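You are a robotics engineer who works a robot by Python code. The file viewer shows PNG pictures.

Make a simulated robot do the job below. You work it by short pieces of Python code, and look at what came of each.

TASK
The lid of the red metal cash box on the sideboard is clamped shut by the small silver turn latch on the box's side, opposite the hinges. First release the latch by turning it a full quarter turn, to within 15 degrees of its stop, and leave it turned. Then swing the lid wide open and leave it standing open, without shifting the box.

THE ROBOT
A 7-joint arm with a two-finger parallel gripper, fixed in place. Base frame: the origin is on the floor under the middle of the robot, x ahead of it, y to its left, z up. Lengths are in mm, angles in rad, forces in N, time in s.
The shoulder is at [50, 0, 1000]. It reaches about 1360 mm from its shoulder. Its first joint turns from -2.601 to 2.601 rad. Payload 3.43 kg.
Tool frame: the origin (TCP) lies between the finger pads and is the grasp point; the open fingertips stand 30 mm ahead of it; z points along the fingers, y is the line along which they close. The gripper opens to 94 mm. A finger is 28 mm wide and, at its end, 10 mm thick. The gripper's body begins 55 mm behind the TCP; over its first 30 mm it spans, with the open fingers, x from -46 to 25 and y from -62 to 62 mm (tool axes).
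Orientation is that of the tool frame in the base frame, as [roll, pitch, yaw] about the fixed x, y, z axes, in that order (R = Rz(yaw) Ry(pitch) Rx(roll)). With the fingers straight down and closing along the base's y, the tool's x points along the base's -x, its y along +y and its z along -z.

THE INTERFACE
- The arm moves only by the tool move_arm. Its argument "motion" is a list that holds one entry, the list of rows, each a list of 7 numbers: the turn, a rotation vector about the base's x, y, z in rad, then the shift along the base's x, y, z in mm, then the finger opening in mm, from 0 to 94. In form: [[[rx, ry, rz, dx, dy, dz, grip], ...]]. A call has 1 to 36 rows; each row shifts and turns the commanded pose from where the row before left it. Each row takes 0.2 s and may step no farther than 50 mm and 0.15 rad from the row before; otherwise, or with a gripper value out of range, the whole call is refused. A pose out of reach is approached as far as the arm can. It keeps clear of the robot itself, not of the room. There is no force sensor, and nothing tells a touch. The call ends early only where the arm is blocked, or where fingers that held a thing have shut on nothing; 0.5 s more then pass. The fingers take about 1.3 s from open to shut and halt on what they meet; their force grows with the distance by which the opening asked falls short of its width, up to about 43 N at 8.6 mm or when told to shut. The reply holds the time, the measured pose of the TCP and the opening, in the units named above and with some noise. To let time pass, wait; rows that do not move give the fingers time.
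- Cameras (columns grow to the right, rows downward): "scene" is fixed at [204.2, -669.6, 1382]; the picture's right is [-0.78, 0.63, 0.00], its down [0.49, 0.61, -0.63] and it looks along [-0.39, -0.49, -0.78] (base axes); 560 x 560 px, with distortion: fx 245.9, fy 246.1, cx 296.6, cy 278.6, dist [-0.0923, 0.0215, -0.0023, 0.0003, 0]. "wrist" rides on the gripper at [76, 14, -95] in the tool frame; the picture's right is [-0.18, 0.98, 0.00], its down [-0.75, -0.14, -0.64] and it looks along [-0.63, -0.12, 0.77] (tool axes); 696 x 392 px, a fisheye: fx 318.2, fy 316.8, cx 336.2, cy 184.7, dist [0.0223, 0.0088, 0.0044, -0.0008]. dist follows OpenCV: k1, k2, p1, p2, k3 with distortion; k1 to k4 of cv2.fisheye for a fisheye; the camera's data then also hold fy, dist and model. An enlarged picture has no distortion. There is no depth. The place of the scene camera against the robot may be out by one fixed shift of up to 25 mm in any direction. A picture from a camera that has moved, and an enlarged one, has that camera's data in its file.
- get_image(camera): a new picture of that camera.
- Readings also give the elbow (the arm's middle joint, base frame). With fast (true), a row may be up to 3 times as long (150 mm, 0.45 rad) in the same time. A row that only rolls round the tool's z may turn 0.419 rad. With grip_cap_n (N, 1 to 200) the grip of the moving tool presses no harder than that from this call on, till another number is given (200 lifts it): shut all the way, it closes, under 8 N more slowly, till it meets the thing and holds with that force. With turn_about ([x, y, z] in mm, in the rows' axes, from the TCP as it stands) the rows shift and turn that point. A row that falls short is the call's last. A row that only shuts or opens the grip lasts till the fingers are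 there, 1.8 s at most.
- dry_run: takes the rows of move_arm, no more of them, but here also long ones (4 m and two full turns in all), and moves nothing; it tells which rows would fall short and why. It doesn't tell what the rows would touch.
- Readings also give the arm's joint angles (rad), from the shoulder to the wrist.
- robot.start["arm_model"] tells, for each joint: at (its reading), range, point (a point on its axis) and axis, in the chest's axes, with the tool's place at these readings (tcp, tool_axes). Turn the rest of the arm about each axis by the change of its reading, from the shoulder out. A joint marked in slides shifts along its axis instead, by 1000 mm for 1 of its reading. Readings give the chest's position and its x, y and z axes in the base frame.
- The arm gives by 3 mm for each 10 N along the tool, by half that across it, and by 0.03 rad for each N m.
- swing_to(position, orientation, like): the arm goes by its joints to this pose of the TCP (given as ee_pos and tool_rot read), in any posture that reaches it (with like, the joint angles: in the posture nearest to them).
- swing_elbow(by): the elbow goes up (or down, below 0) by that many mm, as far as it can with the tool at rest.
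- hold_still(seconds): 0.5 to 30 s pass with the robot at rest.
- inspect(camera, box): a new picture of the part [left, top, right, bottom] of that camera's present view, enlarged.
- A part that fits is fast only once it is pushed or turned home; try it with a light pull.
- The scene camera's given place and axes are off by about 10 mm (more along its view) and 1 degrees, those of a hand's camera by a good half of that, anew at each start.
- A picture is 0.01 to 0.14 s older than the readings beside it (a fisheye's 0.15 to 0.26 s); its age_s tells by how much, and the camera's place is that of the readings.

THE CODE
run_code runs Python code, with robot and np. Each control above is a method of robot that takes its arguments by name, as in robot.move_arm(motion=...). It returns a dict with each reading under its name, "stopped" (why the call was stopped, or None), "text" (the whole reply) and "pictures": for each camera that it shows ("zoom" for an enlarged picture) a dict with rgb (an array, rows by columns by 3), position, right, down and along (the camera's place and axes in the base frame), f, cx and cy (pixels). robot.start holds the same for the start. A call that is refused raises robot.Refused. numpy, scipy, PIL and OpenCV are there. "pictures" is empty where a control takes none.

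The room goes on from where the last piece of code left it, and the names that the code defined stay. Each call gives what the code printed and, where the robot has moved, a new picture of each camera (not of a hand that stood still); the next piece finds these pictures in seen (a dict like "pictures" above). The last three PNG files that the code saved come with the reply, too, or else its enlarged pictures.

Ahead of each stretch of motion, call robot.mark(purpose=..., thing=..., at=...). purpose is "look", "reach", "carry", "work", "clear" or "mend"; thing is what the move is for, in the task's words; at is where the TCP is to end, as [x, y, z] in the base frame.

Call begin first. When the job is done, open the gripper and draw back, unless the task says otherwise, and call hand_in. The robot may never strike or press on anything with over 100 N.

Request:
begin()

```text
The code runs in /workdir/runs/start0.
time: 0.0
ee_pos: [-88.0, -818.8, 1143.2]
tool_rot: [-3.142, 0.0, 3.141]
gripper_width: 94.2
joint angles: [1.738, 1.962, 0.194, 0.202, 0.0, -1.962, -1.74]
elbow: [-72.8, -727.2, 1301.6]
chest position: [0.0, 1.6, 999.2]
chest axes: [[1.0, 0.0, 0.0], [0.0, 1.0, 0.0], [0.0, 0.0, 1.0]]
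at 0 s; pictures: scene, wrist
```

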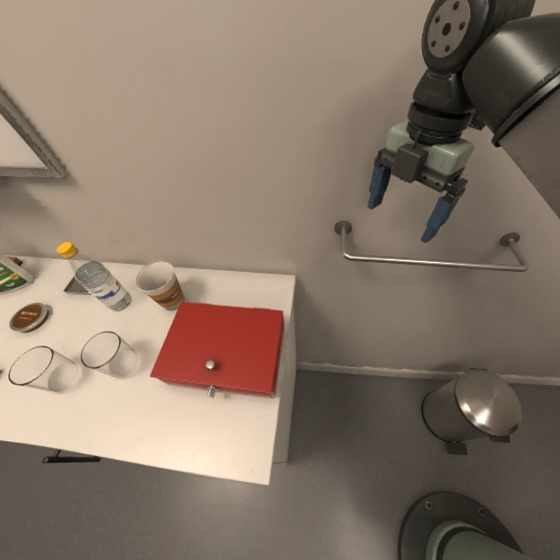

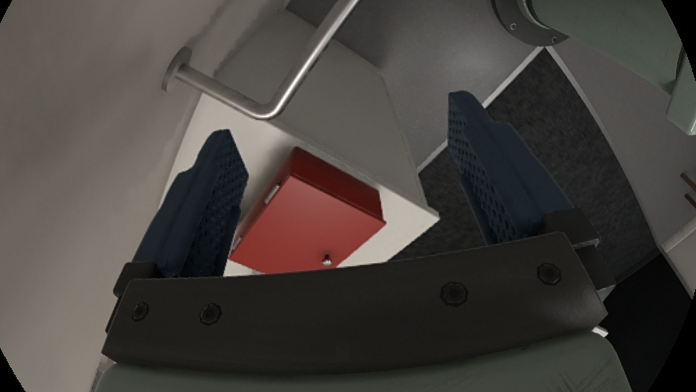

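```python
s=robot.start
print(s.keys())
for k,v in s.items():
    if k not in('pictures',): print(k,v)
for c,p in s['pictures'].items():
    print(c,{k:v for k,v in p.items() if k!='rgb'})
z1=robot.inspect(camera='scene',box=[135,270,305,440])
z2=robot.inspect(camera='scene',box=[180,345,245,410])
z3=robot.inspect(camera='wrist',box=[220,130,400,290])
for z in (z1,z2,z3):
    print({k:(v if k!='rgb' else v.shape) for k,v in z['pictures']['zoom'].items()})
```

```text
dict_keys(['stopped', 'text', 'time', 'ee_pos', 'tool_rot', 'gripper_width', 'joint angles', 'elbow', 'chest position', 'chest axes', 'pictures', 'arm_model'])
stopped None
text time: 0.0
ee_pos: [-88.0, -818.8, 1143.2]
tool_rot: [-3.142, 0.0, 3.141]
gripper_width: 94.2
joint angles: [1.738, 1.962, 0.194, 0.202, 0.0, -1.962, -1.74]
elbow: [-72.8, -727.2, 1301.6]
chest position: [0.0, 1.6, 999.2]
chest axes: [[1.0, 0.0, 0.0], [0.0, 1.0, 0.0], [0.0, 0.0, 1.0]]
time 0.0
ee_pos [-88.0, -818.8, 1143.2]
tool_rot [-3.142, 0.0, 3.141]
gripper_width 94.2
joint angles [1.738, 1.962, 0.194, 0.202, 0.0, -1.962, -1.74]
elbow [-72.8, -727.2, 1301.6]
chest position [0.0, 1.6, 999.2]
chest axes [[1.0, 0.0, 0.0], [0.0, 1.0, 0.0], [0.0, 0.0, 1.0]]
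arm_model {'at': [1.73922, 1.96192, 0.1946, 0.20333, 0.0, -1.96192, -1.73922], 'range': [[-2.56563, 2.56563], [0.66323, 2.40855], [0.0, 0.33161], [0.0, 0.33161], [-2.86234, 2.86234], [-2.00713, 2.00713], [-3.00197, 3.00197]], 'point': [[50.0, 0.0, -130.0], [50.0, 0.0, 0.0], [-39.0, -523.7, 219.0], [-73.6, -727.2, 304.2], [-73.6, -727.2, 304.2], [-89.1, -818.4, 342.3], [-89.1, -818.4, 277.3]], 'axis': [[0.0, 0.0, -1.0], [-0.9859, 0.1676, 0.0], [-0.155, -0.9114, 0.3812], [-0.155, -0.9114, 0.3812], [-0.155, -0.9114, 0.3812], [-0.9858, 0.1676, 0.0001], [-0.0001, 0.0, -1.0]], 'slides': [False, False, True, True, False, False, False], 'tcp': [-89.2, -818.4, 142.3], 'tool_axes': [[-1.0, 0.0, 0.0001], [0.0, 1.0, 0.0], [-0.0001, 0.0, -1.0]]}
scene {'position': array([ 204.2, -669.6, 1382. ]), 'right': array([-0.7785,  0.6276,  0.    ]), 'down': array([ 0.4895,  0.6072, -0.6259]), 'along': array([-0.3928, -0.4873, -0.7799]), 'f': 245.9, 'cx': 296.6, 'cy': 278.6, 'fy': 246.1, 'dist': array([-0.0923,  0.0215, -0.0023,  0.0003,  0.    ]), 'model': 'radial', 'age_s': 0.025}
wrist {'position': array([-165.3, -804.6, 1238.2]), 'right': array([1.831e-01, 9.831e-01, 5.000e-04]), 'down': array([ 0.7536, -0.1407,  0.642 ]), 'along': array([ 0.6313, -0.1172, -0.7666]), 'f': 318.2, 'cx': 336.2, 'cy': 184.7, 'fy': 316.8, 'dist': array([ 0.0223,  0.0088,  0.0044, -0.0008]), 'model': 'fisheye', 'age_s': 0.183}
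{'position': array([ 204.2, -669.6, 1382. ]), 'right': array([-0.7785,  0.6276,  0.    ]), 'down': array([ 0.4895,  0.6072, -0.6259]), 'along': array([-0.3928, -0.4873, -0.7799]), 'f': 749.8, 'cx': 533.0, 'cy': 26.4, 'age_s': 0.025, 'rgb': (560, 560, 3)}
{'position': array([ 204.2, -669.6, 1382. ]), 'right': array([-0.7785,  0.6276,  0.    ]), 'down': array([ 0.4895,  0.6072, -0.6259]), 'along': array([-0.3928, -0.4873, -0.7799]), 'f': 1937.7, 'cx': 968.9, 'cy': -529.6, 'age_s': 0.025, 'rgb': (560, 560, 3)}
{'position': array([-165.3, -804.6, 1238.2]), 'right': array([1.831e-01, 9.831e-01, 5.000e-04]), 'down': array([ 0.7536, -0.1407,  0.642 ]), 'along': array([ 0.6313, -0.1172, -0.7666]), 'f': 1148.8, 'cx': 454.1, 'cy': 245.7, 'age_s': 0.183, 'rgb': (696, 696, 3)}
at 0 s; pictures: 002_zoom.png, 003_zoom.png, 004_zoom.png
```

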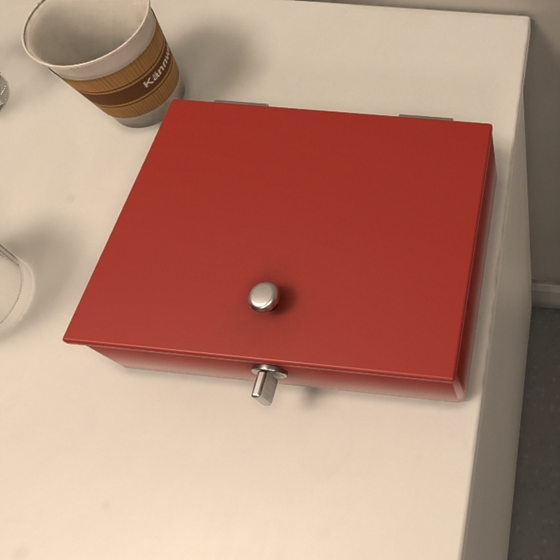

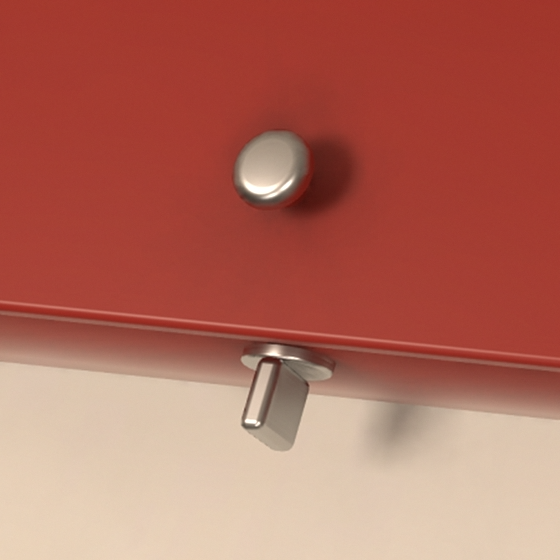

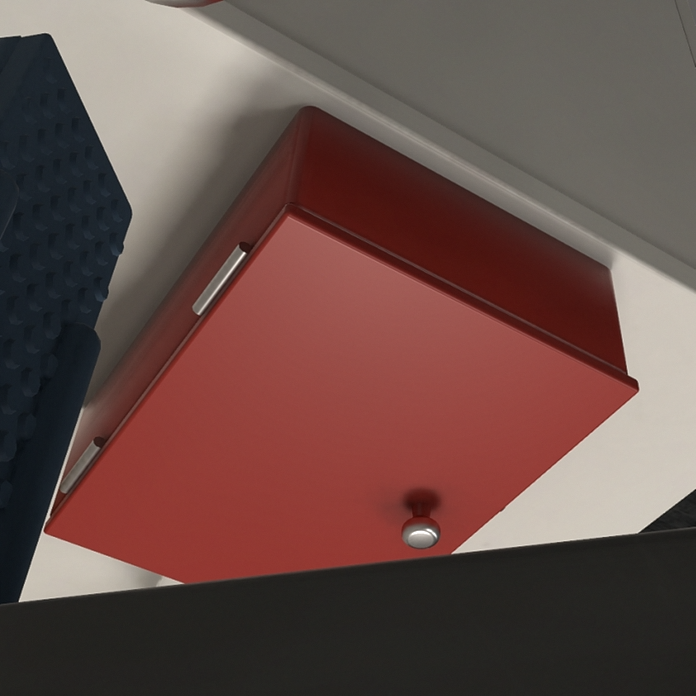

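```python
import cv2
from scipy.spatial.transform import Rotation as Rot
np.set_printoptions(precision=3,suppress=True)
def ray(p,u,v):
    f=p['f'];fy=p.get('fy',f)
    K=np.array([[f,0,p['cx']],[0,fy,p['cy']],[0,0,1.]])
    pt=np.array([[[u,v]]],float)
    if p.get('model')=='fisheye': x,y=cv2.fisheye.undistortPoints(pt,K,np.array(p['dist']))[0,0]
    elif p.get('model')=='radial': x,y=cv2.undistortPoints(pt,K,np.array(p['dist']))[0,0]
    else: x,y=(u-p['cx'])/f,(v-p['cy'])/fy
    d=x*np.array(p['right'])+y*np.array(p['down'])+np.array(p['along'])
    return np.array(p['position'],float),d/np.linalg.norm(d)
def tri(*rs):
    A=np.zeros((3,3));b=np.zeros(3)
    for o,d in rs:
        M=np.eye(3)-np.outer(d,d);A+=M;b+=M@o
    X=np.linalg.solve(A,b)
    return X,[round(float(np.linalg.norm(np.cross(X-o,d))),1) for o,d in rs]
def onz(r,z):
    o,d=r;return o+d*(z-o[2])/d[2]
def proj(p,X):
    X=np.atleast_2d(X).astype(float)
    M=np.array([p['right'],p['down'],p['along']]);c=(X-p['position'])@M.T
    f=p['f'];fy=p.get('fy',f)
    K=np.array([[f,0,p['cx']],[0,fy,p['cy']],[0,0,1.]])
    if p.get('model')=='fisheye': return cv2.fisheye.projectPoints(c[None],np.zeros(3),np.zeros(3),K,np.array(p['dist']))[0][0]
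    if p.get('model')=='radial': return cv2.projectPoints(c,np.zeros(3),np.zeros(3),K,np.array(p['dist']))[0][:,0]
    return np.c_[f*c[:,0]/c[:,2]+p['cx'],fy*c[:,1]/c[:,2]+p['cy']]
Z1,Z2,Z3=[z['pictures']['zoom'] for z in (z1,z2,z3)]
S0=s['pictures']['scene'];W0=s['pictures']['wrist']
pts={'BR':((492,124),(289,206)),'FR':((456,379),(639,389)),'BL':((174,99),(45,529)),'knob':((263,294),(421,537)),'h1':((453,119),(244,247)),'h1b':((399,115),(197,314)),'h2':((268,105),(97,441)),'h2b':((215,101),(64,490)),'FRb':((464,399),(611,268))}
P={}
for k,(a,b) in pts.items():
    P[k],e=tri(ray(Z1,*a),ray(Z3,*b));print(k,P[k],e)
print('table front corner',tri(ray(S0,269,484),ray(W0,439,219)))
print('table back corner',tri(ray(S0,295.5,275.5),ray(W0,203,93)))
print('rail bend',tri(ray(S0,346,255),ray(W0,267,113)))
print('rail flange',tri(ray(S0,343,228),ray(W0,178,68)))
print(proj(S0,[[-88,-818.8+47+5,1113.2],[-88,-818.8-47-5,1113.2],[0,0,0]]))
z4=robot.inspect(camera='scene',box=[350,110,490,250])
z5=robot.inspect(camera='scene',box=[40,220,320,500])
```

```text
BR [  55.872 -900.333  935.955] [1.4, 1.4]
FR [ 170.753 -788.045  929.863] [6.4, 6.4]
BL [  218.913 -1061.9     928.036] [1.1, 1.1]
knob [ 231.907 -890.145  943.058] [3.0, 3.0]
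h1 [  73.392 -922.256  932.166] [1.0, 1.0]
h1b [ 101.017 -948.752  932.113] [0.9, 0.9]
h2 [  168.421 -1017.127   926.076] [0.4, 0.4]
h2b [  196.637 -1043.85    925.987] [0.8, 0.8]
FRb [ 168.295 -791.804  860.519] [5.9, 5.9]
table front corner (array([ 261.702, -686.623,  853.942]), [9.7, 9.7])
table back corner (array([ -51.842, -993.624,  882.683]), [1.8, 1.8])
rail bend (array([ -77.345, -868.46 , 1042.71 ]), [1.1, 1.1])
rail flange (array([-125.471, -920.878, 1046.807]), [2.5, 2.5])
[[404.781 256.496]
 [355.004 222.546]
 [450.406 588.203]]
at 0 s; pictures: 005_zoom.png, 006_zoom.png
```

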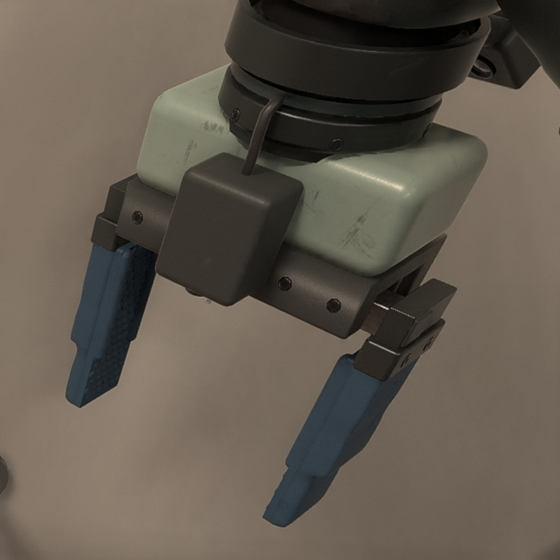

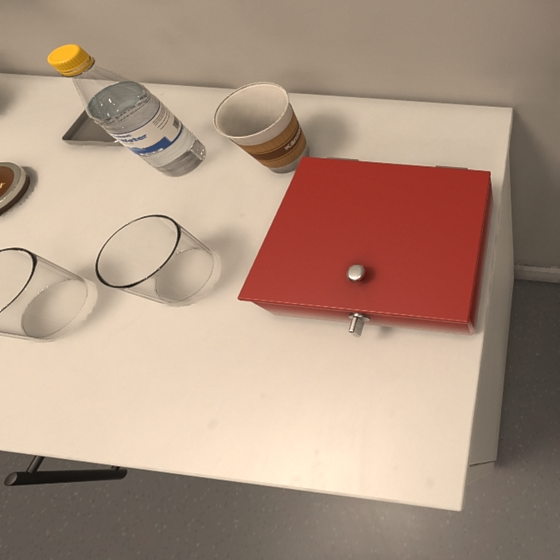

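```python
Z4=z4['pictures']['zoom'];Z5=z5['pictures']['zoom']
z6=robot.inspect(camera='wrist',box=[150,100,290,240]);Z6=z6['pictures']['zoom']
z7=robot.inspect(camera='wrist',box=[400,80,560,240]);Z7=z7['pictures']['zoom']
z8=robot.inspect(camera='scene',box=[340,0,560,220]);Z8=z8['pictures']['zoom']
```

```text
at 0 s; pictures: 007_zoom.png, 008_zoom.png, 009_zoom.png
```

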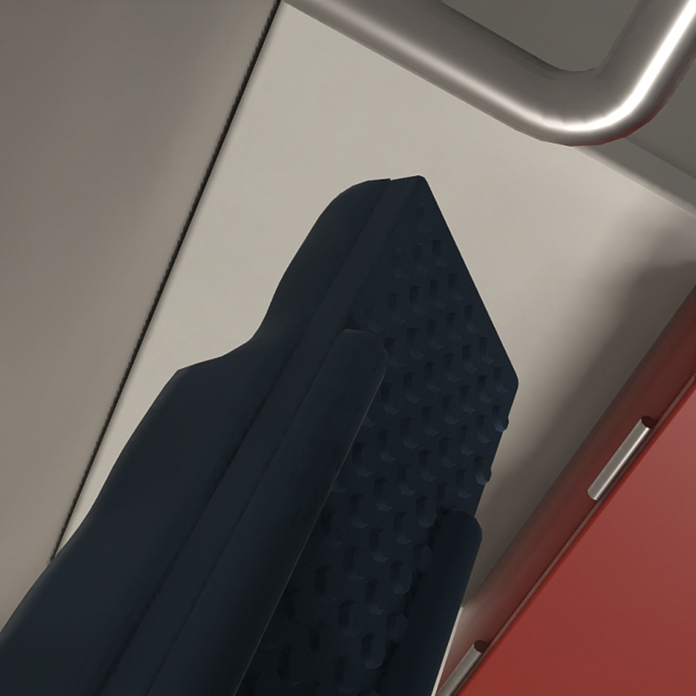

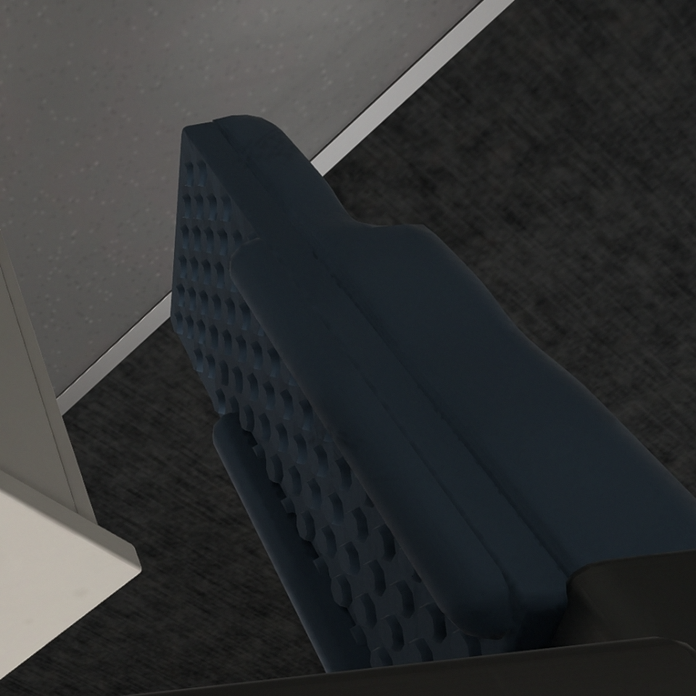

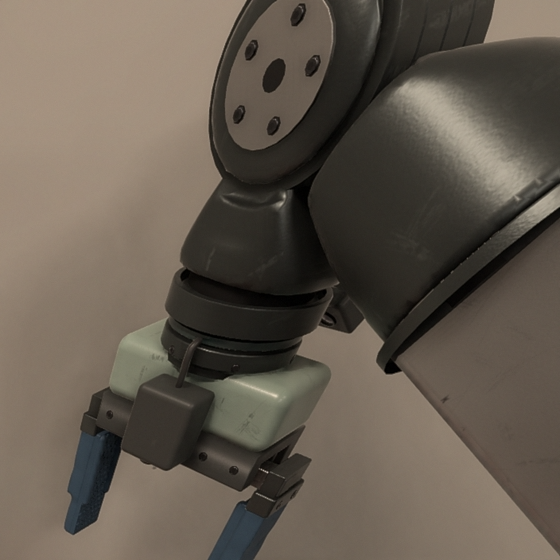

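```python
from scipy.optimize import least_squares
def pose(r): return np.array(r['ee_pos'],float),Rot.from_euler('xyz',r['tool_rot']).as_matrix()
p0,R0=pose(s)
for Z,uv,y in [(Z6,(423,175),-47),(Z6,(519,383),-47),(Z7,(183,126),47),(Z7,(171,323),47)]:
    o,d=ray(Z,*uv);o=R0.T@(o-p0);d=R0.T@d
    print(o+d*(y-o[1])/d[1], o+d*(30-o[2])/d[2])
def adj(p,c):
    M=np.array([p['right'],p['down'],p['along']]).T
    q=dict(p);q['position']=np.array(p['position'])+M@c[:3]
    M2=M@Rot.from_rotvec(c[3:6]).as_matrix()
    q['right'],q['down'],q['along']=M2.T
    return q
names=['bx','by','bz','yaw','W','D','H','kd','kh','hd','hh','ha','hb','fw','fz','lz','ld','lw','tf','tb','ts','tyaw']
x0=dict(bx=250,by=-870,bz=930,yaw=0.78,W=230,D=160,H=70,kd=30,kh=20,hd=3,hh=0,ha=88,hb=48,fw=12,fz=30,lz=25,ld=18,lw=13,tf=130,tb=300,ts=125,tyaw=0.78)
up=np.array([0,0,1.])
def model(g):
    n=np.array([np.cos(g['yaw']),np.sin(g['yaw']),0]);r=np.cross(up,n)
    O=np.array([g['bx'],g['by'],g['bz']])
    f=lambda a,b,c:O+a*r+b*n+c*up
    W,D=g['W']/2,g['D']
    m={'FR':f(W,0,0),'FL':f(-W,0,0),'BR':f(W,-D,0),'BL':f(-W,-D,0),'knob':f(0,-g['kd'],g['kh']),
       'h1':f(g['ha'],-D-g['hd'],g['hh']),'h1b':f(g['hb'],-D-g['hd'],g['hh']),'h2':f(-g['hb'],-D-g['hd'],g['hh']),'h2b':f(-g['ha'],-D-g['hd'],g['hh']),
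       'wt':f(0,g['ld'],-g['lz']+g['lw']),'wb':f(0,g['ld'],-g['lz']-g['lw'])}
    n2=np.array([np.cos(g['tyaw']),np.sin(g['tyaw']),0]);r2=np.cross(up,n2)
    m['TF']=O+g['ts']*r2+g['tf']*n2-g['H']*up;m['TB']=O+g['ts']*r2-g['tb']*n2-g['H']*up
    for nm,sx,sy in [('f--',-1,-1),('f+-',1,-1),('f-+',-1,1),('f++',1,1)]:
        m[nm]=p0+R0@np.array([sx*g['fw'],sy*47,g['fz']])
    return m
obs=[]
for k,(a,b) in pts.items():
    if k=='FRb':continue
    obs+= [('s',Z1,k,a,2),('w',Z3,k,b,3)]
obs+=[('s',Z1,'FL',(63,341),2),('s',Z5,'TF',(462,510),2),('s',Z5,'TB',(513,107),2),('w',Z7,'TF',(141,571),4),
      ('w',Z6,'f+-',(423,175),10),('w',Z6,'f--',(519,383),10),('w',Z7,'f++',(183,126),10),('w',Z7,'f-+',(171,323),10),
      ('s',Z4,'f--',(80,407),3),('s',Z4,'f+-',(117,383),3),('s',Z4,'f-+',(263,517),3),
      ('s',Z2,'wt',(251,424),4),('s',Z2,'wb',(282,451),4)]
free={'rf':[('s',S0,(343,228),1.5),('w',W0,(178,68),2)],'rb':[('s',S0,(346,255),1.5),('w',W0,(267,113),2)]}
def fit(verbose=True):
    def res(x):
        cs,cw=x[:6],x[6:12];g=dict(zip(names,x[12:]));m=model(g)
        r=[cs[:3]/16,cs[3:]/0.012,cw[:3]/4,cw[3:]/0.007,[(g['fz']-30)/1.5]]
        r.append([(g[k]-x0[k])/200 for k in names])
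        for cam,p,k,uv,sg in obs:
            r.append((proj(adj(p,cs if cam=='s' else cw),m[k])[0]-uv)/sg)
        for k,L in free.items():
            qs=[adj(p,cs if cam=='s' else cw) for cam,p,uv,sg in L]
            X,_=tri(*[ray(q,*l[2]) for q,l in zip(qs,L)])
            for q,l in zip(qs,L): r.append((proj(q,X)[0]-l[2])/l[3])
        return np.concatenate(r)
    sol=least_squares(res,np.r_[np.zeros(12),[x0[k] for k in names]],x_scale='jac')
    x=sol.x;sd=np.sqrt(np.diag(np.linalg.inv(sol.jac.T@sol.jac)))
    cs,cw=x[:6],x[6:12];g=dict(zip(names,x[12:]))
    if verbose:
        print('cost',sol.cost,len(sol.fun)-len(x));print('cs',cs,'cw',cw)
        print({k:(round(float(g[k]),3 if 'yaw' in k else 1),round(float(e),3 if 'yaw' in k else 1)) for k,e in zip(names,sd[12:])})
        m=model(g)
        for cam,p,k,uv,sg in obs:
            e=proj(adj(p,cs if cam=='s' else cw),m[k])[0]-uv
            if np.linalg.norm(e)>2*sg: print('  res',cam,k,uv,e)
    return cs,cw,g
cs,cw,g=fit()
```

```text
[ 17.569 -47.     28.821] [ 17.    -47.583  30.   ]
[-10.789 -47.     28.643] [-11.756 -47.672  30.   ]
[26.034 47.    11.321] [17.025 52.764 30.   ]
[ 1.055 47.    11.455] [-12.229  52.715  30.   ]
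cost 9.554856406778573 67
cs [-30.149  19.77   13.855  -0.01   -0.001   0.015] cw [-2.006  1.901  9.037  0.002  0.001 -0.004]
{'bx': (285.1, 5.2), 'by': (-877.6, 2.7), 'bz': (901.9, 4.2), 'yaw': (0.788, 0.006), 'W': (233.1, 3.5), 'D': (167.7, 2.4), 'H': (75.0, 4.6), 'kd': (31.5, 1.2), 'kh': (18.4, 1.6), 'hd': (3.3, 0.9), 'hh': (-2.8, 1.1), 'ha': (87.9, 1.4), 'hb': (47.9, 1.0), 'fw': (13.7, 0.6), 'fz': (29.0, 1.4), 'lz': (28.5, 2.7), 'ld': (15.8, 1.1), 'lw': (12.7, 1.8), 'tf': (139.2, 2.9), 'tb': (328.9, 7.3), 'ts': (125.8, 2.3), 'tyaw': (0.786, 0.01)}
at 0 s; pictures: none, as the robot has not moved
```

```python
names.append('fy');x0['fy']=48
_model=model
def model(g):
    m=_model(g)
    for nm,sx,sy in [('f--',-1,-1),('f+-',1,-1),('f-+',-1,1),('f++',1,1)]:
        m[nm]=p0+R0@np.array([sx*g['fw'],sy*g['fy'],g['fz']])
    return m
cs,cw,g=fit()
def frame(g):
    n=np.array([np.cos(g['yaw']),np.sin(g['yaw']),0]);r=np.cross(up,n)
    return np.array([g['bx'],g['by'],g['bz']]),n,r
O,n,r=frame(g)
L=O-g['lz']*up
def toolR(pitch):
    z=-n*np.cos(pitch)-up*np.sin(pitch);y=r;return np.array([np.cross(y,z),y,z]).T
def rows_from(poses,p,R):
    out=[]
    for q,Q,gr in poses:
        out.append([*map(float,Rot.from_matrix(Q@R.T).as_rotvec()),*map(float,q-p),float(gr)]);p,R=q,Q
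    return out
def line(p,R,q,Q,g0,g1,ds=35,da=0.11,N=None):
    rv=Rot.from_matrix(Q@R.T).as_rotvec()
    N=N or max(1,int(np.ceil(max(np.linalg.norm(q-p)/ds,np.linalg.norm(rv)/da))))
    return [(p+(q-p)*t,Rot.from_rotvec(rv*t).as_matrix()@R,g0+(g1-g0)*t) for t in np.arange(1,N+1)/N]
am=s['arm_model'];chest=np.array([0,0,1000.])
def fk(q):
    T=np.eye(4);Ts=[]
    for i in range(7):
        a=np.array(am['axis'][i]);a/=np.linalg.norm(a);pt=np.array(am['point'][i])+chest;d=q[i]-am['at'][i];M=np.eye(4)
        if am['slides'][i]: M[:3,3]=a*d*1000
        else:
            M[:3,:3]=Rot.from_rotvec(a*d).as_matrix();M[:3,3]=pt-M[:3,:3]@pt
        T=T@M
    return T[:3,:3]@(np.array(am['tcp'])+chest)+T[:3,3],T[:3,:3]@np.array(am['tool_axes']).T
def ik(p,R,q0):
    def f(q):
        a,B=fk(q);return np.r_[(a-p)/100,Rot.from_matrix(B@R.T).as_rotvec(),1e-3*(q-q0)]
    return least_squares(f,q0).x
pA=L+n*60+up*150+r*30;RA=toolR(np.radians(45))
pB=L+n*85+up*25;RB=toolR(np.radians(12))
pC=L+n*35+up*5;RC=toolR(np.radians(8))
path=line(p0,R0,pA,RA,94,60)+line(pA,RA,pB,RB,60,40)+line(pB,RB,pC,RC,40,40)
q=np.array(s['joint angles'])
for p_,R_,_ in path:
    q=ik(p_,R_,q);w=p_-200*R_[:,2];print(p_,q,w,round(np.linalg.norm(w-adj(S0,cs)['position'])))
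print(robot.dry_run(motion=[rows_from(path,p0,R0)])['text'])
def wcam(p,R):
    q=dict(W0);T=R@R0.T
    q['position']=p+T@(W0['position']-p0)
    for k in('right','down','along'):q[k]=T@W0[k]
    return q
m=model(g)
for nm,(p_,R_) in dict(A=(pA,RA),B=(pB,RB)).items():
    print(nm,{k:proj(wcam(p_,R_),m[k])[0].round() for k in ['FL','FR','BL','BR','knob','wt','wb']})
```

```text
cost 8.000917562997556 67
cs [-35.948  23.378  -0.121  -0.01   -0.002   0.014] cw [-2.11   2.336  4.17   0.002  0.001 -0.005]
{'bx': (299.3, 9.6), 'by': (-879.8, 3.0), 'bz': (893.2, 6.5), 'yaw': (0.788, 0.006), 'W': (242.1, 6.2), 'D': (174.1, 4.4), 'H': (77.9, 5.0), 'kd': (32.7, 1.4), 'kh': (19.1, 1.7), 'hd': (3.4, 0.9), 'hh': (-3.0, 1.2), 'ha': (91.3, 2.4), 'hb': (49.7, 1.5), 'fw': (14.2, 0.7), 'fz': (29.6, 1.5), 'lz': (29.6, 2.9), 'ld': (16.4, 1.1), 'lw': (13.1, 1.9), 'tf': (144.5, 4.3), 'tb': (341.4, 10.3), 'ts': (130.6, 3.6), 'tyaw': (0.786, 0.01), 'fy': (49.2, 1.2)}
[ -56.587 -818.596 1133.225] [ 1.687  1.957  0.188  0.196 -0.057 -1.925 -1.765] [ -45.295 -813.596 1332.843] 321
[ -25.175 -818.391 1123.249] [ 1.636  1.949  0.181  0.189 -0.113 -1.886 -1.789] [  -2.943 -807.69  1321.722] 282
[   6.238 -818.187 1113.274] [ 1.585  1.94   0.176  0.184 -0.17  -1.848 -1.811] [  38.977 -801.204 1309.844] 246
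[  37.651 -817.982 1103.299] [ 1.533  1.929  0.17   0.178 -0.226 -1.809 -1.83 ] [  80.39  -794.183 1297.224] 212
[  69.063 -817.778 1093.324] [ 1.48   1.916  0.166  0.174 -0.283 -1.771 -1.846] [ 121.226 -786.674 1283.88 ] 184
[ 100.476 -817.574 1083.348] [ 1.429  1.901  0.162  0.17  -0.34  -1.733 -1.861] [ 161.416 -778.731 1269.836] 163
[ 131.889 -817.369 1073.373] [ 1.377  1.885  0.159  0.167 -0.397 -1.696 -1.873] [ 200.898 -770.409 1255.121] 152
[ 163.301 -817.165 1063.398] [ 1.327  1.867  0.156  0.164 -0.454 -1.66  -1.884] [ 239.615 -761.765 1239.77 ] 153
[ 194.714 -816.96  1053.423] [ 1.277  1.848  0.155  0.163 -0.512 -1.624 -1.894] [ 277.514 -752.859 1223.819] 166
[ 226.127 -816.756 1043.447] [ 1.229  1.828  0.154  0.162 -0.569 -1.59  -1.902] [ 314.55  -743.755 1207.313] 187
[ 257.539 -816.552 1033.472] [ 1.182  1.806  0.154  0.162 -0.627 -1.556 -1.91 ] [ 350.682 -734.514 1190.298] 215
[ 288.952 -816.347 1023.497] [ 1.137  1.784  0.155  0.163 -0.684 -1.523 -1.918] [ 385.876 -725.202 1172.823] 246
[ 320.365 -816.143 1013.521] [ 1.094  1.761  0.156  0.164 -0.741 -1.492 -1.925] [ 420.105 -715.884 1154.943] 279
[ 326.848 -816.715  992.688] [ 1.072  1.718  0.153  0.161 -0.841 -1.447 -1.87 ] [ 435.689 -707.309 1119.904] 315
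[ 333.331 -817.288  971.855] [ 1.051  1.674  0.151  0.159 -0.944 -1.409 -1.809] [ 450.271 -699.741 1083.693] 352
[ 339.814 -817.86   951.021] [ 1.033  1.628  0.15   0.158 -1.05  -1.38  -1.743] [ 463.776 -693.255 1046.453] 390
[ 346.298 -818.433  930.188] [ 1.016  1.581  0.151  0.159 -1.157 -1.36  -1.673] [ 476.139 -687.917 1008.334] 428
[ 352.781 -819.005  909.355] [ 1.002  1.533  0.152  0.16  -1.266 -1.351 -1.601] [ 487.308 -683.781  969.496] 467
[ 359.264 -819.578  888.521] [ 0.99   1.485  0.155  0.163 -1.375 -1.351 -1.528] [ 497.237 -680.889  930.104] 506
[ 341.633 -837.301  878.521] [ 1.018  1.465  0.158  0.166 -1.417 -1.322 -1.505] [ 480.544 -697.668  913.251] 513
[ 324.001 -855.024  868.521] [ 1.046  1.446  0.162  0.17  -1.46  -1.294 -1.48 ] [ 463.683 -714.617  896.356] 521
every row is in reach
A {'FL': array([181., 152.]), 'FR': array([458., 106.]), 'BL': array([185.,  -1.]), 'BR': array([412., -52.]), 'knob': array([299.,  81.]), 'wt': array([316., 151.]), 'wb': array([321., 156.])}
B {'FL': array([152., 105.]), 'FR': array([527.,  41.]), 'BL': array([216.,   9.]), 'BR': array([442., -33.]), 'knob': array([322.,  11.]), 'wt': array([336., 101.]), 'wb': array([343., 134.])}
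at 0 s; pictures: scene, wrist
```

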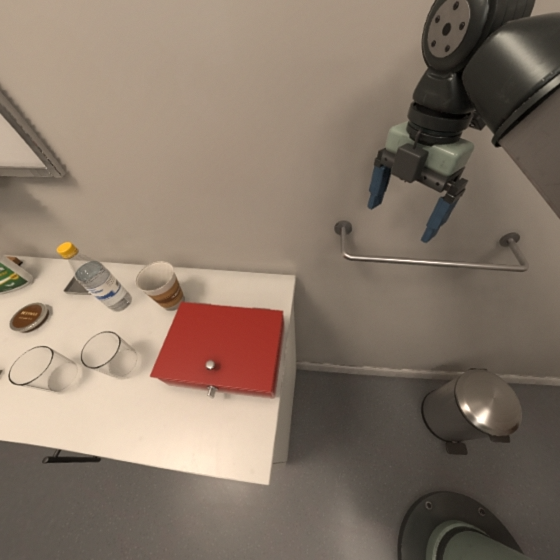

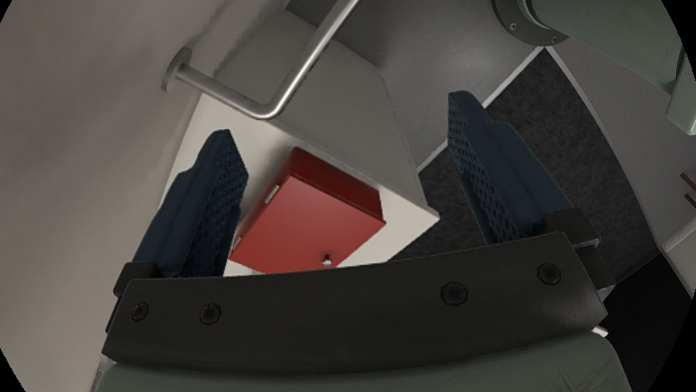

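```python
def bez(Pts,R,Q,g0,g1,N,ease=True):
    from math import comb
    Pts=np.array(Pts);k=len(Pts)-1;rv=Rot.from_matrix(Q@R.T).as_rotvec()
    w=np.ones(N)
    if ease and N>3: w[0]=w[-1]=0.5
    ts=np.cumsum(w)/w.sum()
    return [(sum(comb(k,i)*t**i*(1-t)**(k-i)*Pts[i] for i in range(k+1)),Rot.from_rotvec(rv*t).as_matrix()@R,g0+(g1-g0)*t) for t in ts]
cmd=[p0.copy(),R0.copy()]
log=[]
def go(path,**kw):
    rr=robot.move_arm(motion=[rows_from(path,*cmd)],**kw)
    cmd[0],cmd[1]=path[-1][0].copy(),path[-1][1].copy()
    p,R=pose(rr);log.append(rr)
    print(rr['text']);print('stopped',rr['stopped'],'err',p-cmd[0],Rot.from_matrix(R@cmd[1].T).as_rotvec())
    return rr
pA=L+n*85+up*130+r*30;RA=toolR(np.radians(35))
path=bez([p0,np.array([120,-810,1020.]),pA],R0,RA,94,60,14)
robot.mark(purpose='reach',thing='silver turn latch',at=[float(v) for v in pA])
rA=go(path)
WA=rA['pictures']['wrist'] if 'wrist' in rA['pictures'] else None
print(rA['pictures'].keys())
```

```text
time: 3.2
ee_pos: [336.4, -798.9, 991.5]
tool_rot: [3.132, -0.963, -2.346]
gripper_width: 60.8
joint angles: [1.037, 1.703, 0.147, 0.154, -0.93, -1.443, -1.833]
elbow: [403.6, -595.3, 1091.4]
joints allow a turn about the tool's z of: [4.712, -1.047]
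chest position: [0.0, 1.6, 999.2]
chest axes: [[1.0, -0.0001, 0.0], [0.0001, 1.0, 0.0], [0.0, 0.0, 1.0]]
stopped None err [-1.596 -0.481 -2.021] [ 0.002  0.006 -0.   ]
dict_keys([])
at 3 s; pictures: scene, wrist
```

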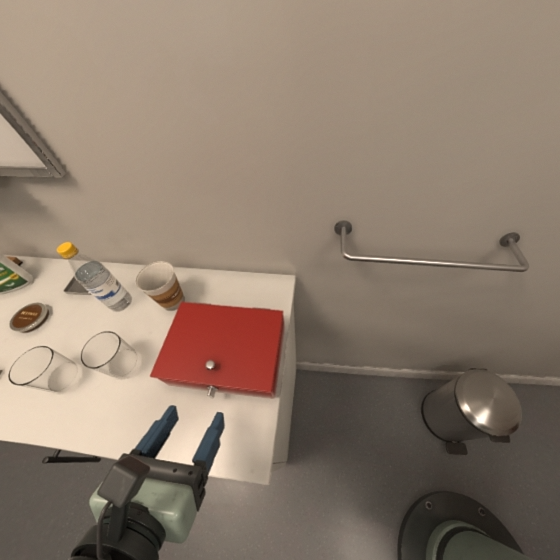

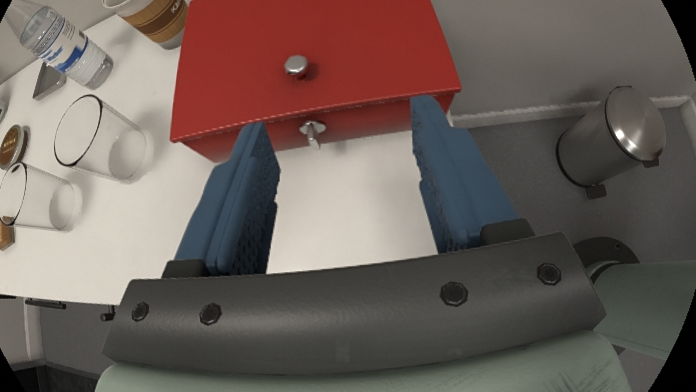

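```python
WA=seen['wrist'];SA=seen['scene']
def zoom(cam,box):
    z=robot.inspect(camera=cam,box=box);return z['pictures']['zoom']
A1=zoom('wrist',[250,45,366,161])
A2=zoom('wrist',[150,0,480,230])
A3=zoom('scene',[130,370,250,490])
gi=robot.get_image(camera='wrist');print(gi['text'])
print(A1['position'],A2['position'],WA['position'],A1['along'],A2['along'],WA['along'])
```

```text
taken
[ 349.5 -763.8 1109.1] [ 349.5 -763.8 1109.1] [ 349.5 -763.8 1109.1] [-0.11  -0.27  -0.957] [-0.11  -0.27  -0.957] [-0.11  -0.27  -0.957]
at 3 s; pictures: 014_zoom.png, 015_zoom.png, 016_zoom.png
```

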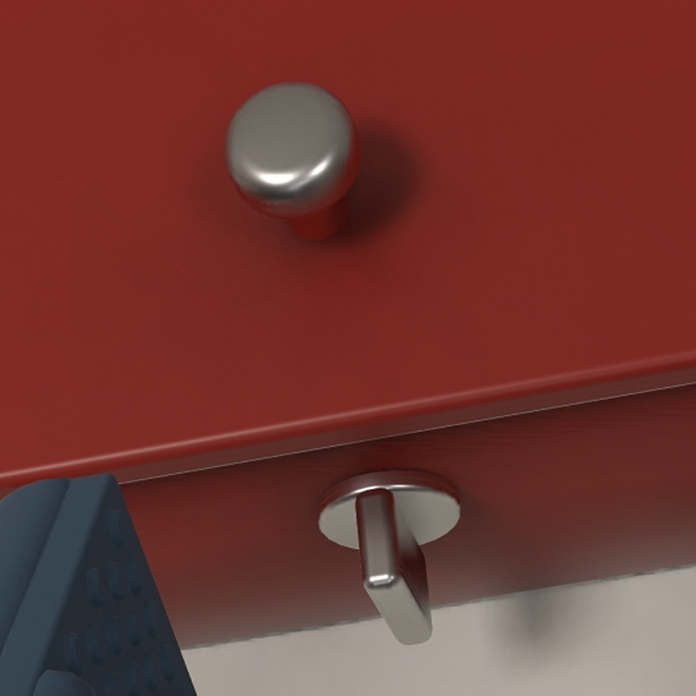

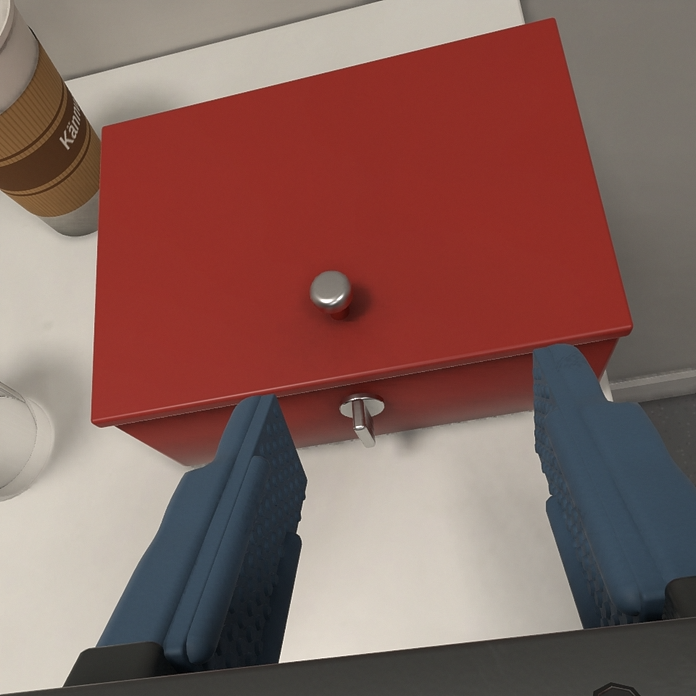

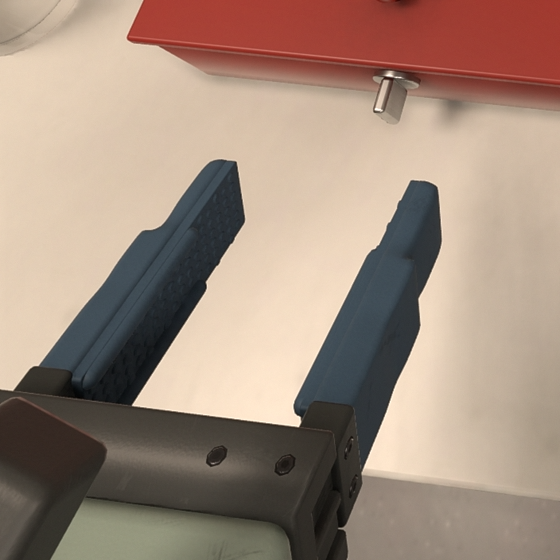

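```python
pAm,RAm=pose(rA)
# tool pose from the picture's camera data (same readings as the picture)
def toolpose(p):
    M=np.array([p['right'],p['down'],p['along']]).T;M0=np.array([W0['right'],W0['down'],W0['along']]).T
    R=M@np.linalg.inv(M0)@R0;R=Rot.from_matrix(R).as_matrix()
    return p['position']-R@np.array([76,14,-95.]),R
print(toolpose(WA)[0],pAm,toolpose(W0)[0],p0)
hands={'':(*toolpose(W0),94.),'A':(*toolpose(WA),60.5)}
for k,v in dict(ov=3,dr=13,dt=3,wth=3,lx=0).items():
    if k not in names: names.append(k);x0[k]=v
x0['fy']=2
def model(g):
    m=_model(g)
    O,n,r=frame(g);f=lambda a,b,c:O+a*r+b*n+c*up
    for h,(p,R,w) in hands.items():
        for nm,sx,sy in [('f--',-1,-1),('f+-',1,-1),('f-+',-1,1),('f++',1,1)]:
            m[nm+h]=p+R@np.array([sx*g['fw'],sy*(w/2+g['fy']),g['fz']])
    m['dl']=f(-g['dr'],g['dt'],-g['lz']);m['dr']=f(g['dr'],g['dt'],-g['lz'])
    m['FLb']=f(-g['W']/2+g['ov'],-g['ov']-1.5,-g['H']);m['FRb']=f(g['W']/2-g['ov'],-g['ov']-1.5,-g['H']);m['BRb']=f(g['W']/2-g['ov']-1,-g['D']+g['ov']+1,-g['H'])
    return m
obs+=[('w',A2,'FL',(91,420),2),('w',A2,'FR',(633,322),2),('w',A2,'BR',(555,17),2),('w',A2,'BL',(103,127),2),
      ('w',A1,'knob',(289,136),5),('w',A1,'wt',(380,581),4),('w',A1,'wb',(419,642),4),('w',A1,'dl',(319,526),4),('w',A1,'dr',(461,506),4),
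      ('w',A2,'FLb',(186,466),3),('s',Z1,'FLb',(124,366),2),('s',Z1,'FRb',(465,399),2),('w',Z3,'FRb',(611,268),3),('w',Z3,'BRb',(308,105),3),
      ('s',A3,'f+-A',(236,160),3),('s',A3,'f--A',(245,221),3),('s',A3,'f++A',(411,180),3),
      ('w',A2,'f+-A',(275,394),4),('w',A2,'f--A',(307,482),4),('w',A2,'f++A',(533,348),4),('w',A2,'f-+A',(534,446),4)]
cs,cw,g=fit()
O,n,r=frame(g)
def loc(X): return np.array([(X-O)@r,(X-O)@n,(X-O)@up])
def onplane(rr,P,N):
    o,d=rr;return o+d*((P-o)@N)/(d@N)
a1=adj(A1,cw)
print('bottom edge',loc(onplane(ray(a1,450,605),O-g['ov']*n,n)))
print('lid under edge',loc(onplane(ray(a1,400,435),O,n)))
print('wing sides',[loc(onz(ray(a1,*uv),O[2]-g['lz']+g['lw']-2)) for uv in [(356,495),(392,490),(363,580),(400,574)]])
print('knob sides',[loc(onz(ray(a1,*uv),O[2]+g['kh']-5)) for uv in [(226,160),(361,142)]])
print('stem',[loc(onz(ray(a1,*uv),O[2])) for uv in [(289,220),(348,210),(321,240)]])
z5=adj(Z5,cs);a2=adj(A2,cw)
print('cup base',[loc(onz(ray(a2,*uv),O[2]-g['H'])) for uv in [(75,236),(50,225)]])
print('glass base',[loc(onz(ray(z5,*uv),O[2]-g['H'])) for uv in [(188,275),(220,270)]])
```

```text
[ 334.636 -797.817  992.4  ] [ 336.4 -798.9  991.5] [ -89.308 -818.606 1143.194] [ -88.  -818.8 1143.2]
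cost 24.715828072292684 109
cs [-23.701  17.557   4.187  -0.017  -0.022   0.017] cw [-1.613  0.853  4.641 -0.004 -0.001  0.001]
{'bx': (296.5, 0.8), 'by': (-880.5, 1.1), 'bz': (897.4, 1.1), 'yaw': (0.791, 0.003), 'W': (242.6, 1.1), 'D': (173.1, 0.9), 'H': (76.8, 1.4), 'kd': (32.2, 0.9), 'kh': (16.5, 1.2), 'hd': (3.0, 0.8), 'hh': (-4.7, 1.0), 'ha': (91.5, 0.9), 'hb': (49.8, 0.8), 'fw': (14.0, 0.4), 'fz': (28.3, 1.2), 'lz': (32.9, 1.8), 'ld': (16.8, 0.7), 'lw': (12.9, 0.9), 'tf': (144.2, 1.7), 'tb': (335.0, 4.6), 'ts': (129.9, 1.5), 'tyaw': (0.793, 0.008), 'fy': (1.5, 0.4), 'ov': (2.1, 0.6), 'dr': (11.3, 0.5), 'dt': (0.8, 1.0), 'wth': (3.0, 200.0), 'lx': (0.0, 200.0)}
bottom edge [  1.13   -2.129 -78.018]
lid under edge [ 6.381  0.    -9.891]
wing sides [array([ -3.146,   1.895, -21.998]), array([  2.35 ,   2.074, -21.998]), array([ -3.278,  15.667, -21.998]), array([  2.302,  15.676, -21.998])]
knob sides [array([-10.192, -33.833,  11.526]), array([  8.645, -32.558,  11.526])]
stem [array([ -4.768, -31.026,   0.   ]), array([  3.847, -30.84 ,   0.   ]), array([ -0.419, -26.835,   0.   ])]
cup base [array([-200.627, -188.398,  -76.813]), array([-221.051, -202.885,  -76.813])]
glass base [array([-247.326,  -36.327,  -76.813]), array([-210.019,  -46.01 ,  -76.813])]
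at 3 s; pictures: none, as the robot has not moved
```

```python
from PIL import Image,ImageDraw
A4=zoom('scene',[70,400,230,560])
def draw_tool(Z,c,p,R,name,boxes,circles=(),sc=2):
    q=adj(Z,c);im=Image.fromarray(Z['rgb']);im=im.resize((im.width*sc,im.height*sc),Image.LANCZOS);d=ImageDraw.Draw(im)
    for (xa,xb,ya,yb,za,zb,col) in boxes:
        C=np.array([[x,y,z] for x in(xa,xb) for y in(ya,yb) for z in(za,zb)],float)
        U=proj(q,p+C@R.T)*sc
        for i in range(8):
            for j in(1,2,4):
                if not i&j:d.line([tuple(U[i]),tuple(U[i|j])],fill=col)
    for (z,rad,col) in circles:
        t=np.linspace(0,2*np.pi,60);C=np.c_[rad*np.cos(t),rad*np.sin(t),z+0*t]
        d.line([tuple(u) for u in proj(q,p+C@R.T)*sc],fill=col)
    im.save(name)
bx=[(-14,14,-50,50,-75,-55,'yellow'),(-25,25,-50,50,-110,-75,'cyan')]
draw_tool(A4,cs,*hands['A'][:2],'a.png',bx,[(-135,40,'red')])
draw_tool(Z4,cs,*hands[''][:2],'b.png',bx,[(-135,40,'red')])
```

```text
at 3 s; pictures: a.png, b.png
```

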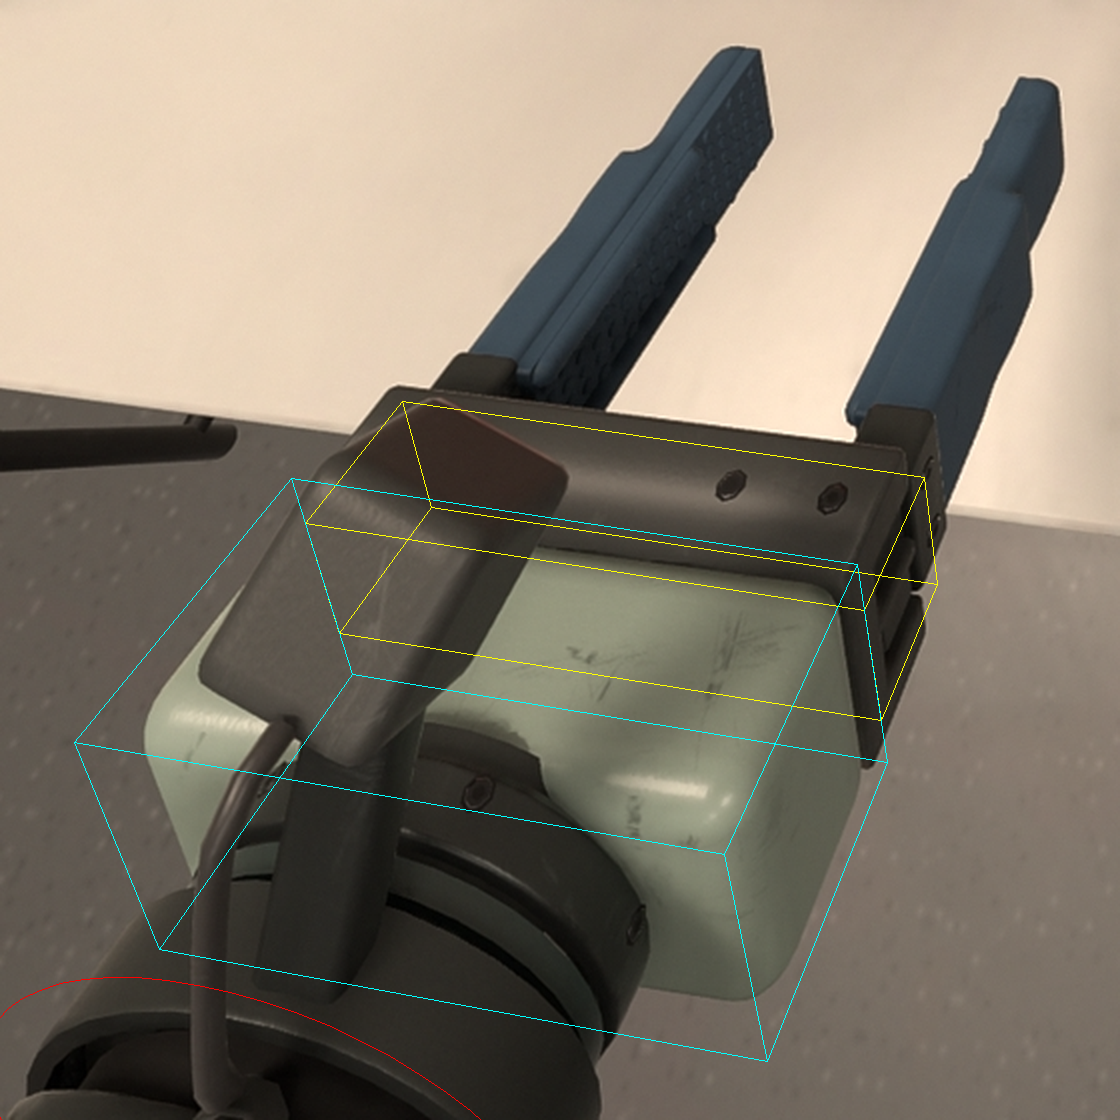

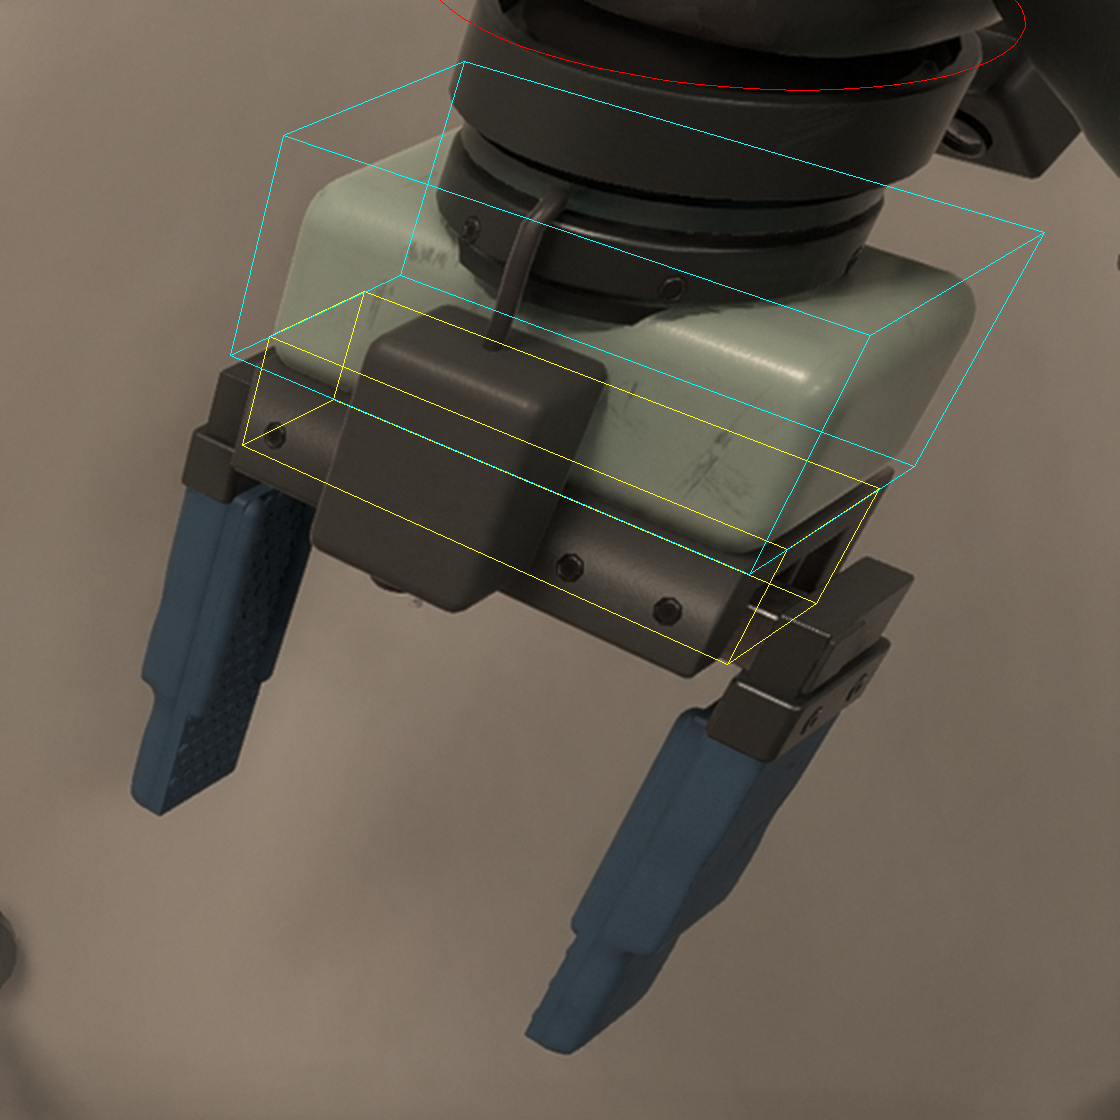

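```python
L=O-g['lz']*up
RB=toolR(np.radians(11));piv=L+n*11
pG=piv-RB[:,2]*25.5
pB=pG-RB[:,2]*32
path=bez([cmd[0],pB-RB[:,2]*25+up*25,pB],cmd[1],RB,60,30,7)
robot.mark(purpose='reach',thing='silver turn latch',at=[float(v) for v in pB])
rB=go(path)
B1=zoom('wrist',[285,60,401,176])
B2=zoom('wrist',[120,0,580,260])
B3=zoom('scene',[165,365,258,458])
```

```text
time: 5.0
ee_pos: [343.1, -831.6, 874.2]
tool_rot: [-3.139, -1.376, -2.351]
gripper_width: 30.0
joint angles: [1.014, 1.464, 0.155, 0.164, -1.395, -1.319, -1.51]
elbow: [428.7, -606.4, 922.8]
joints allow a turn about the tool's z of: [4.363, -1.396]
chest position: [0.0, 1.6, 999.2]
chest axes: [[1.0, 0.0, 0.0], [0.0, 1.0, 0.0], [0.0, 0.0, 1.0]]
stopped None err [-0.834  0.926 -1.273] [ 0.002 -0.002  0.002]
at 5 s; pictures: scene, wrist, 020_zoom.png, 021_zoom.png, 022_zoom.png
```

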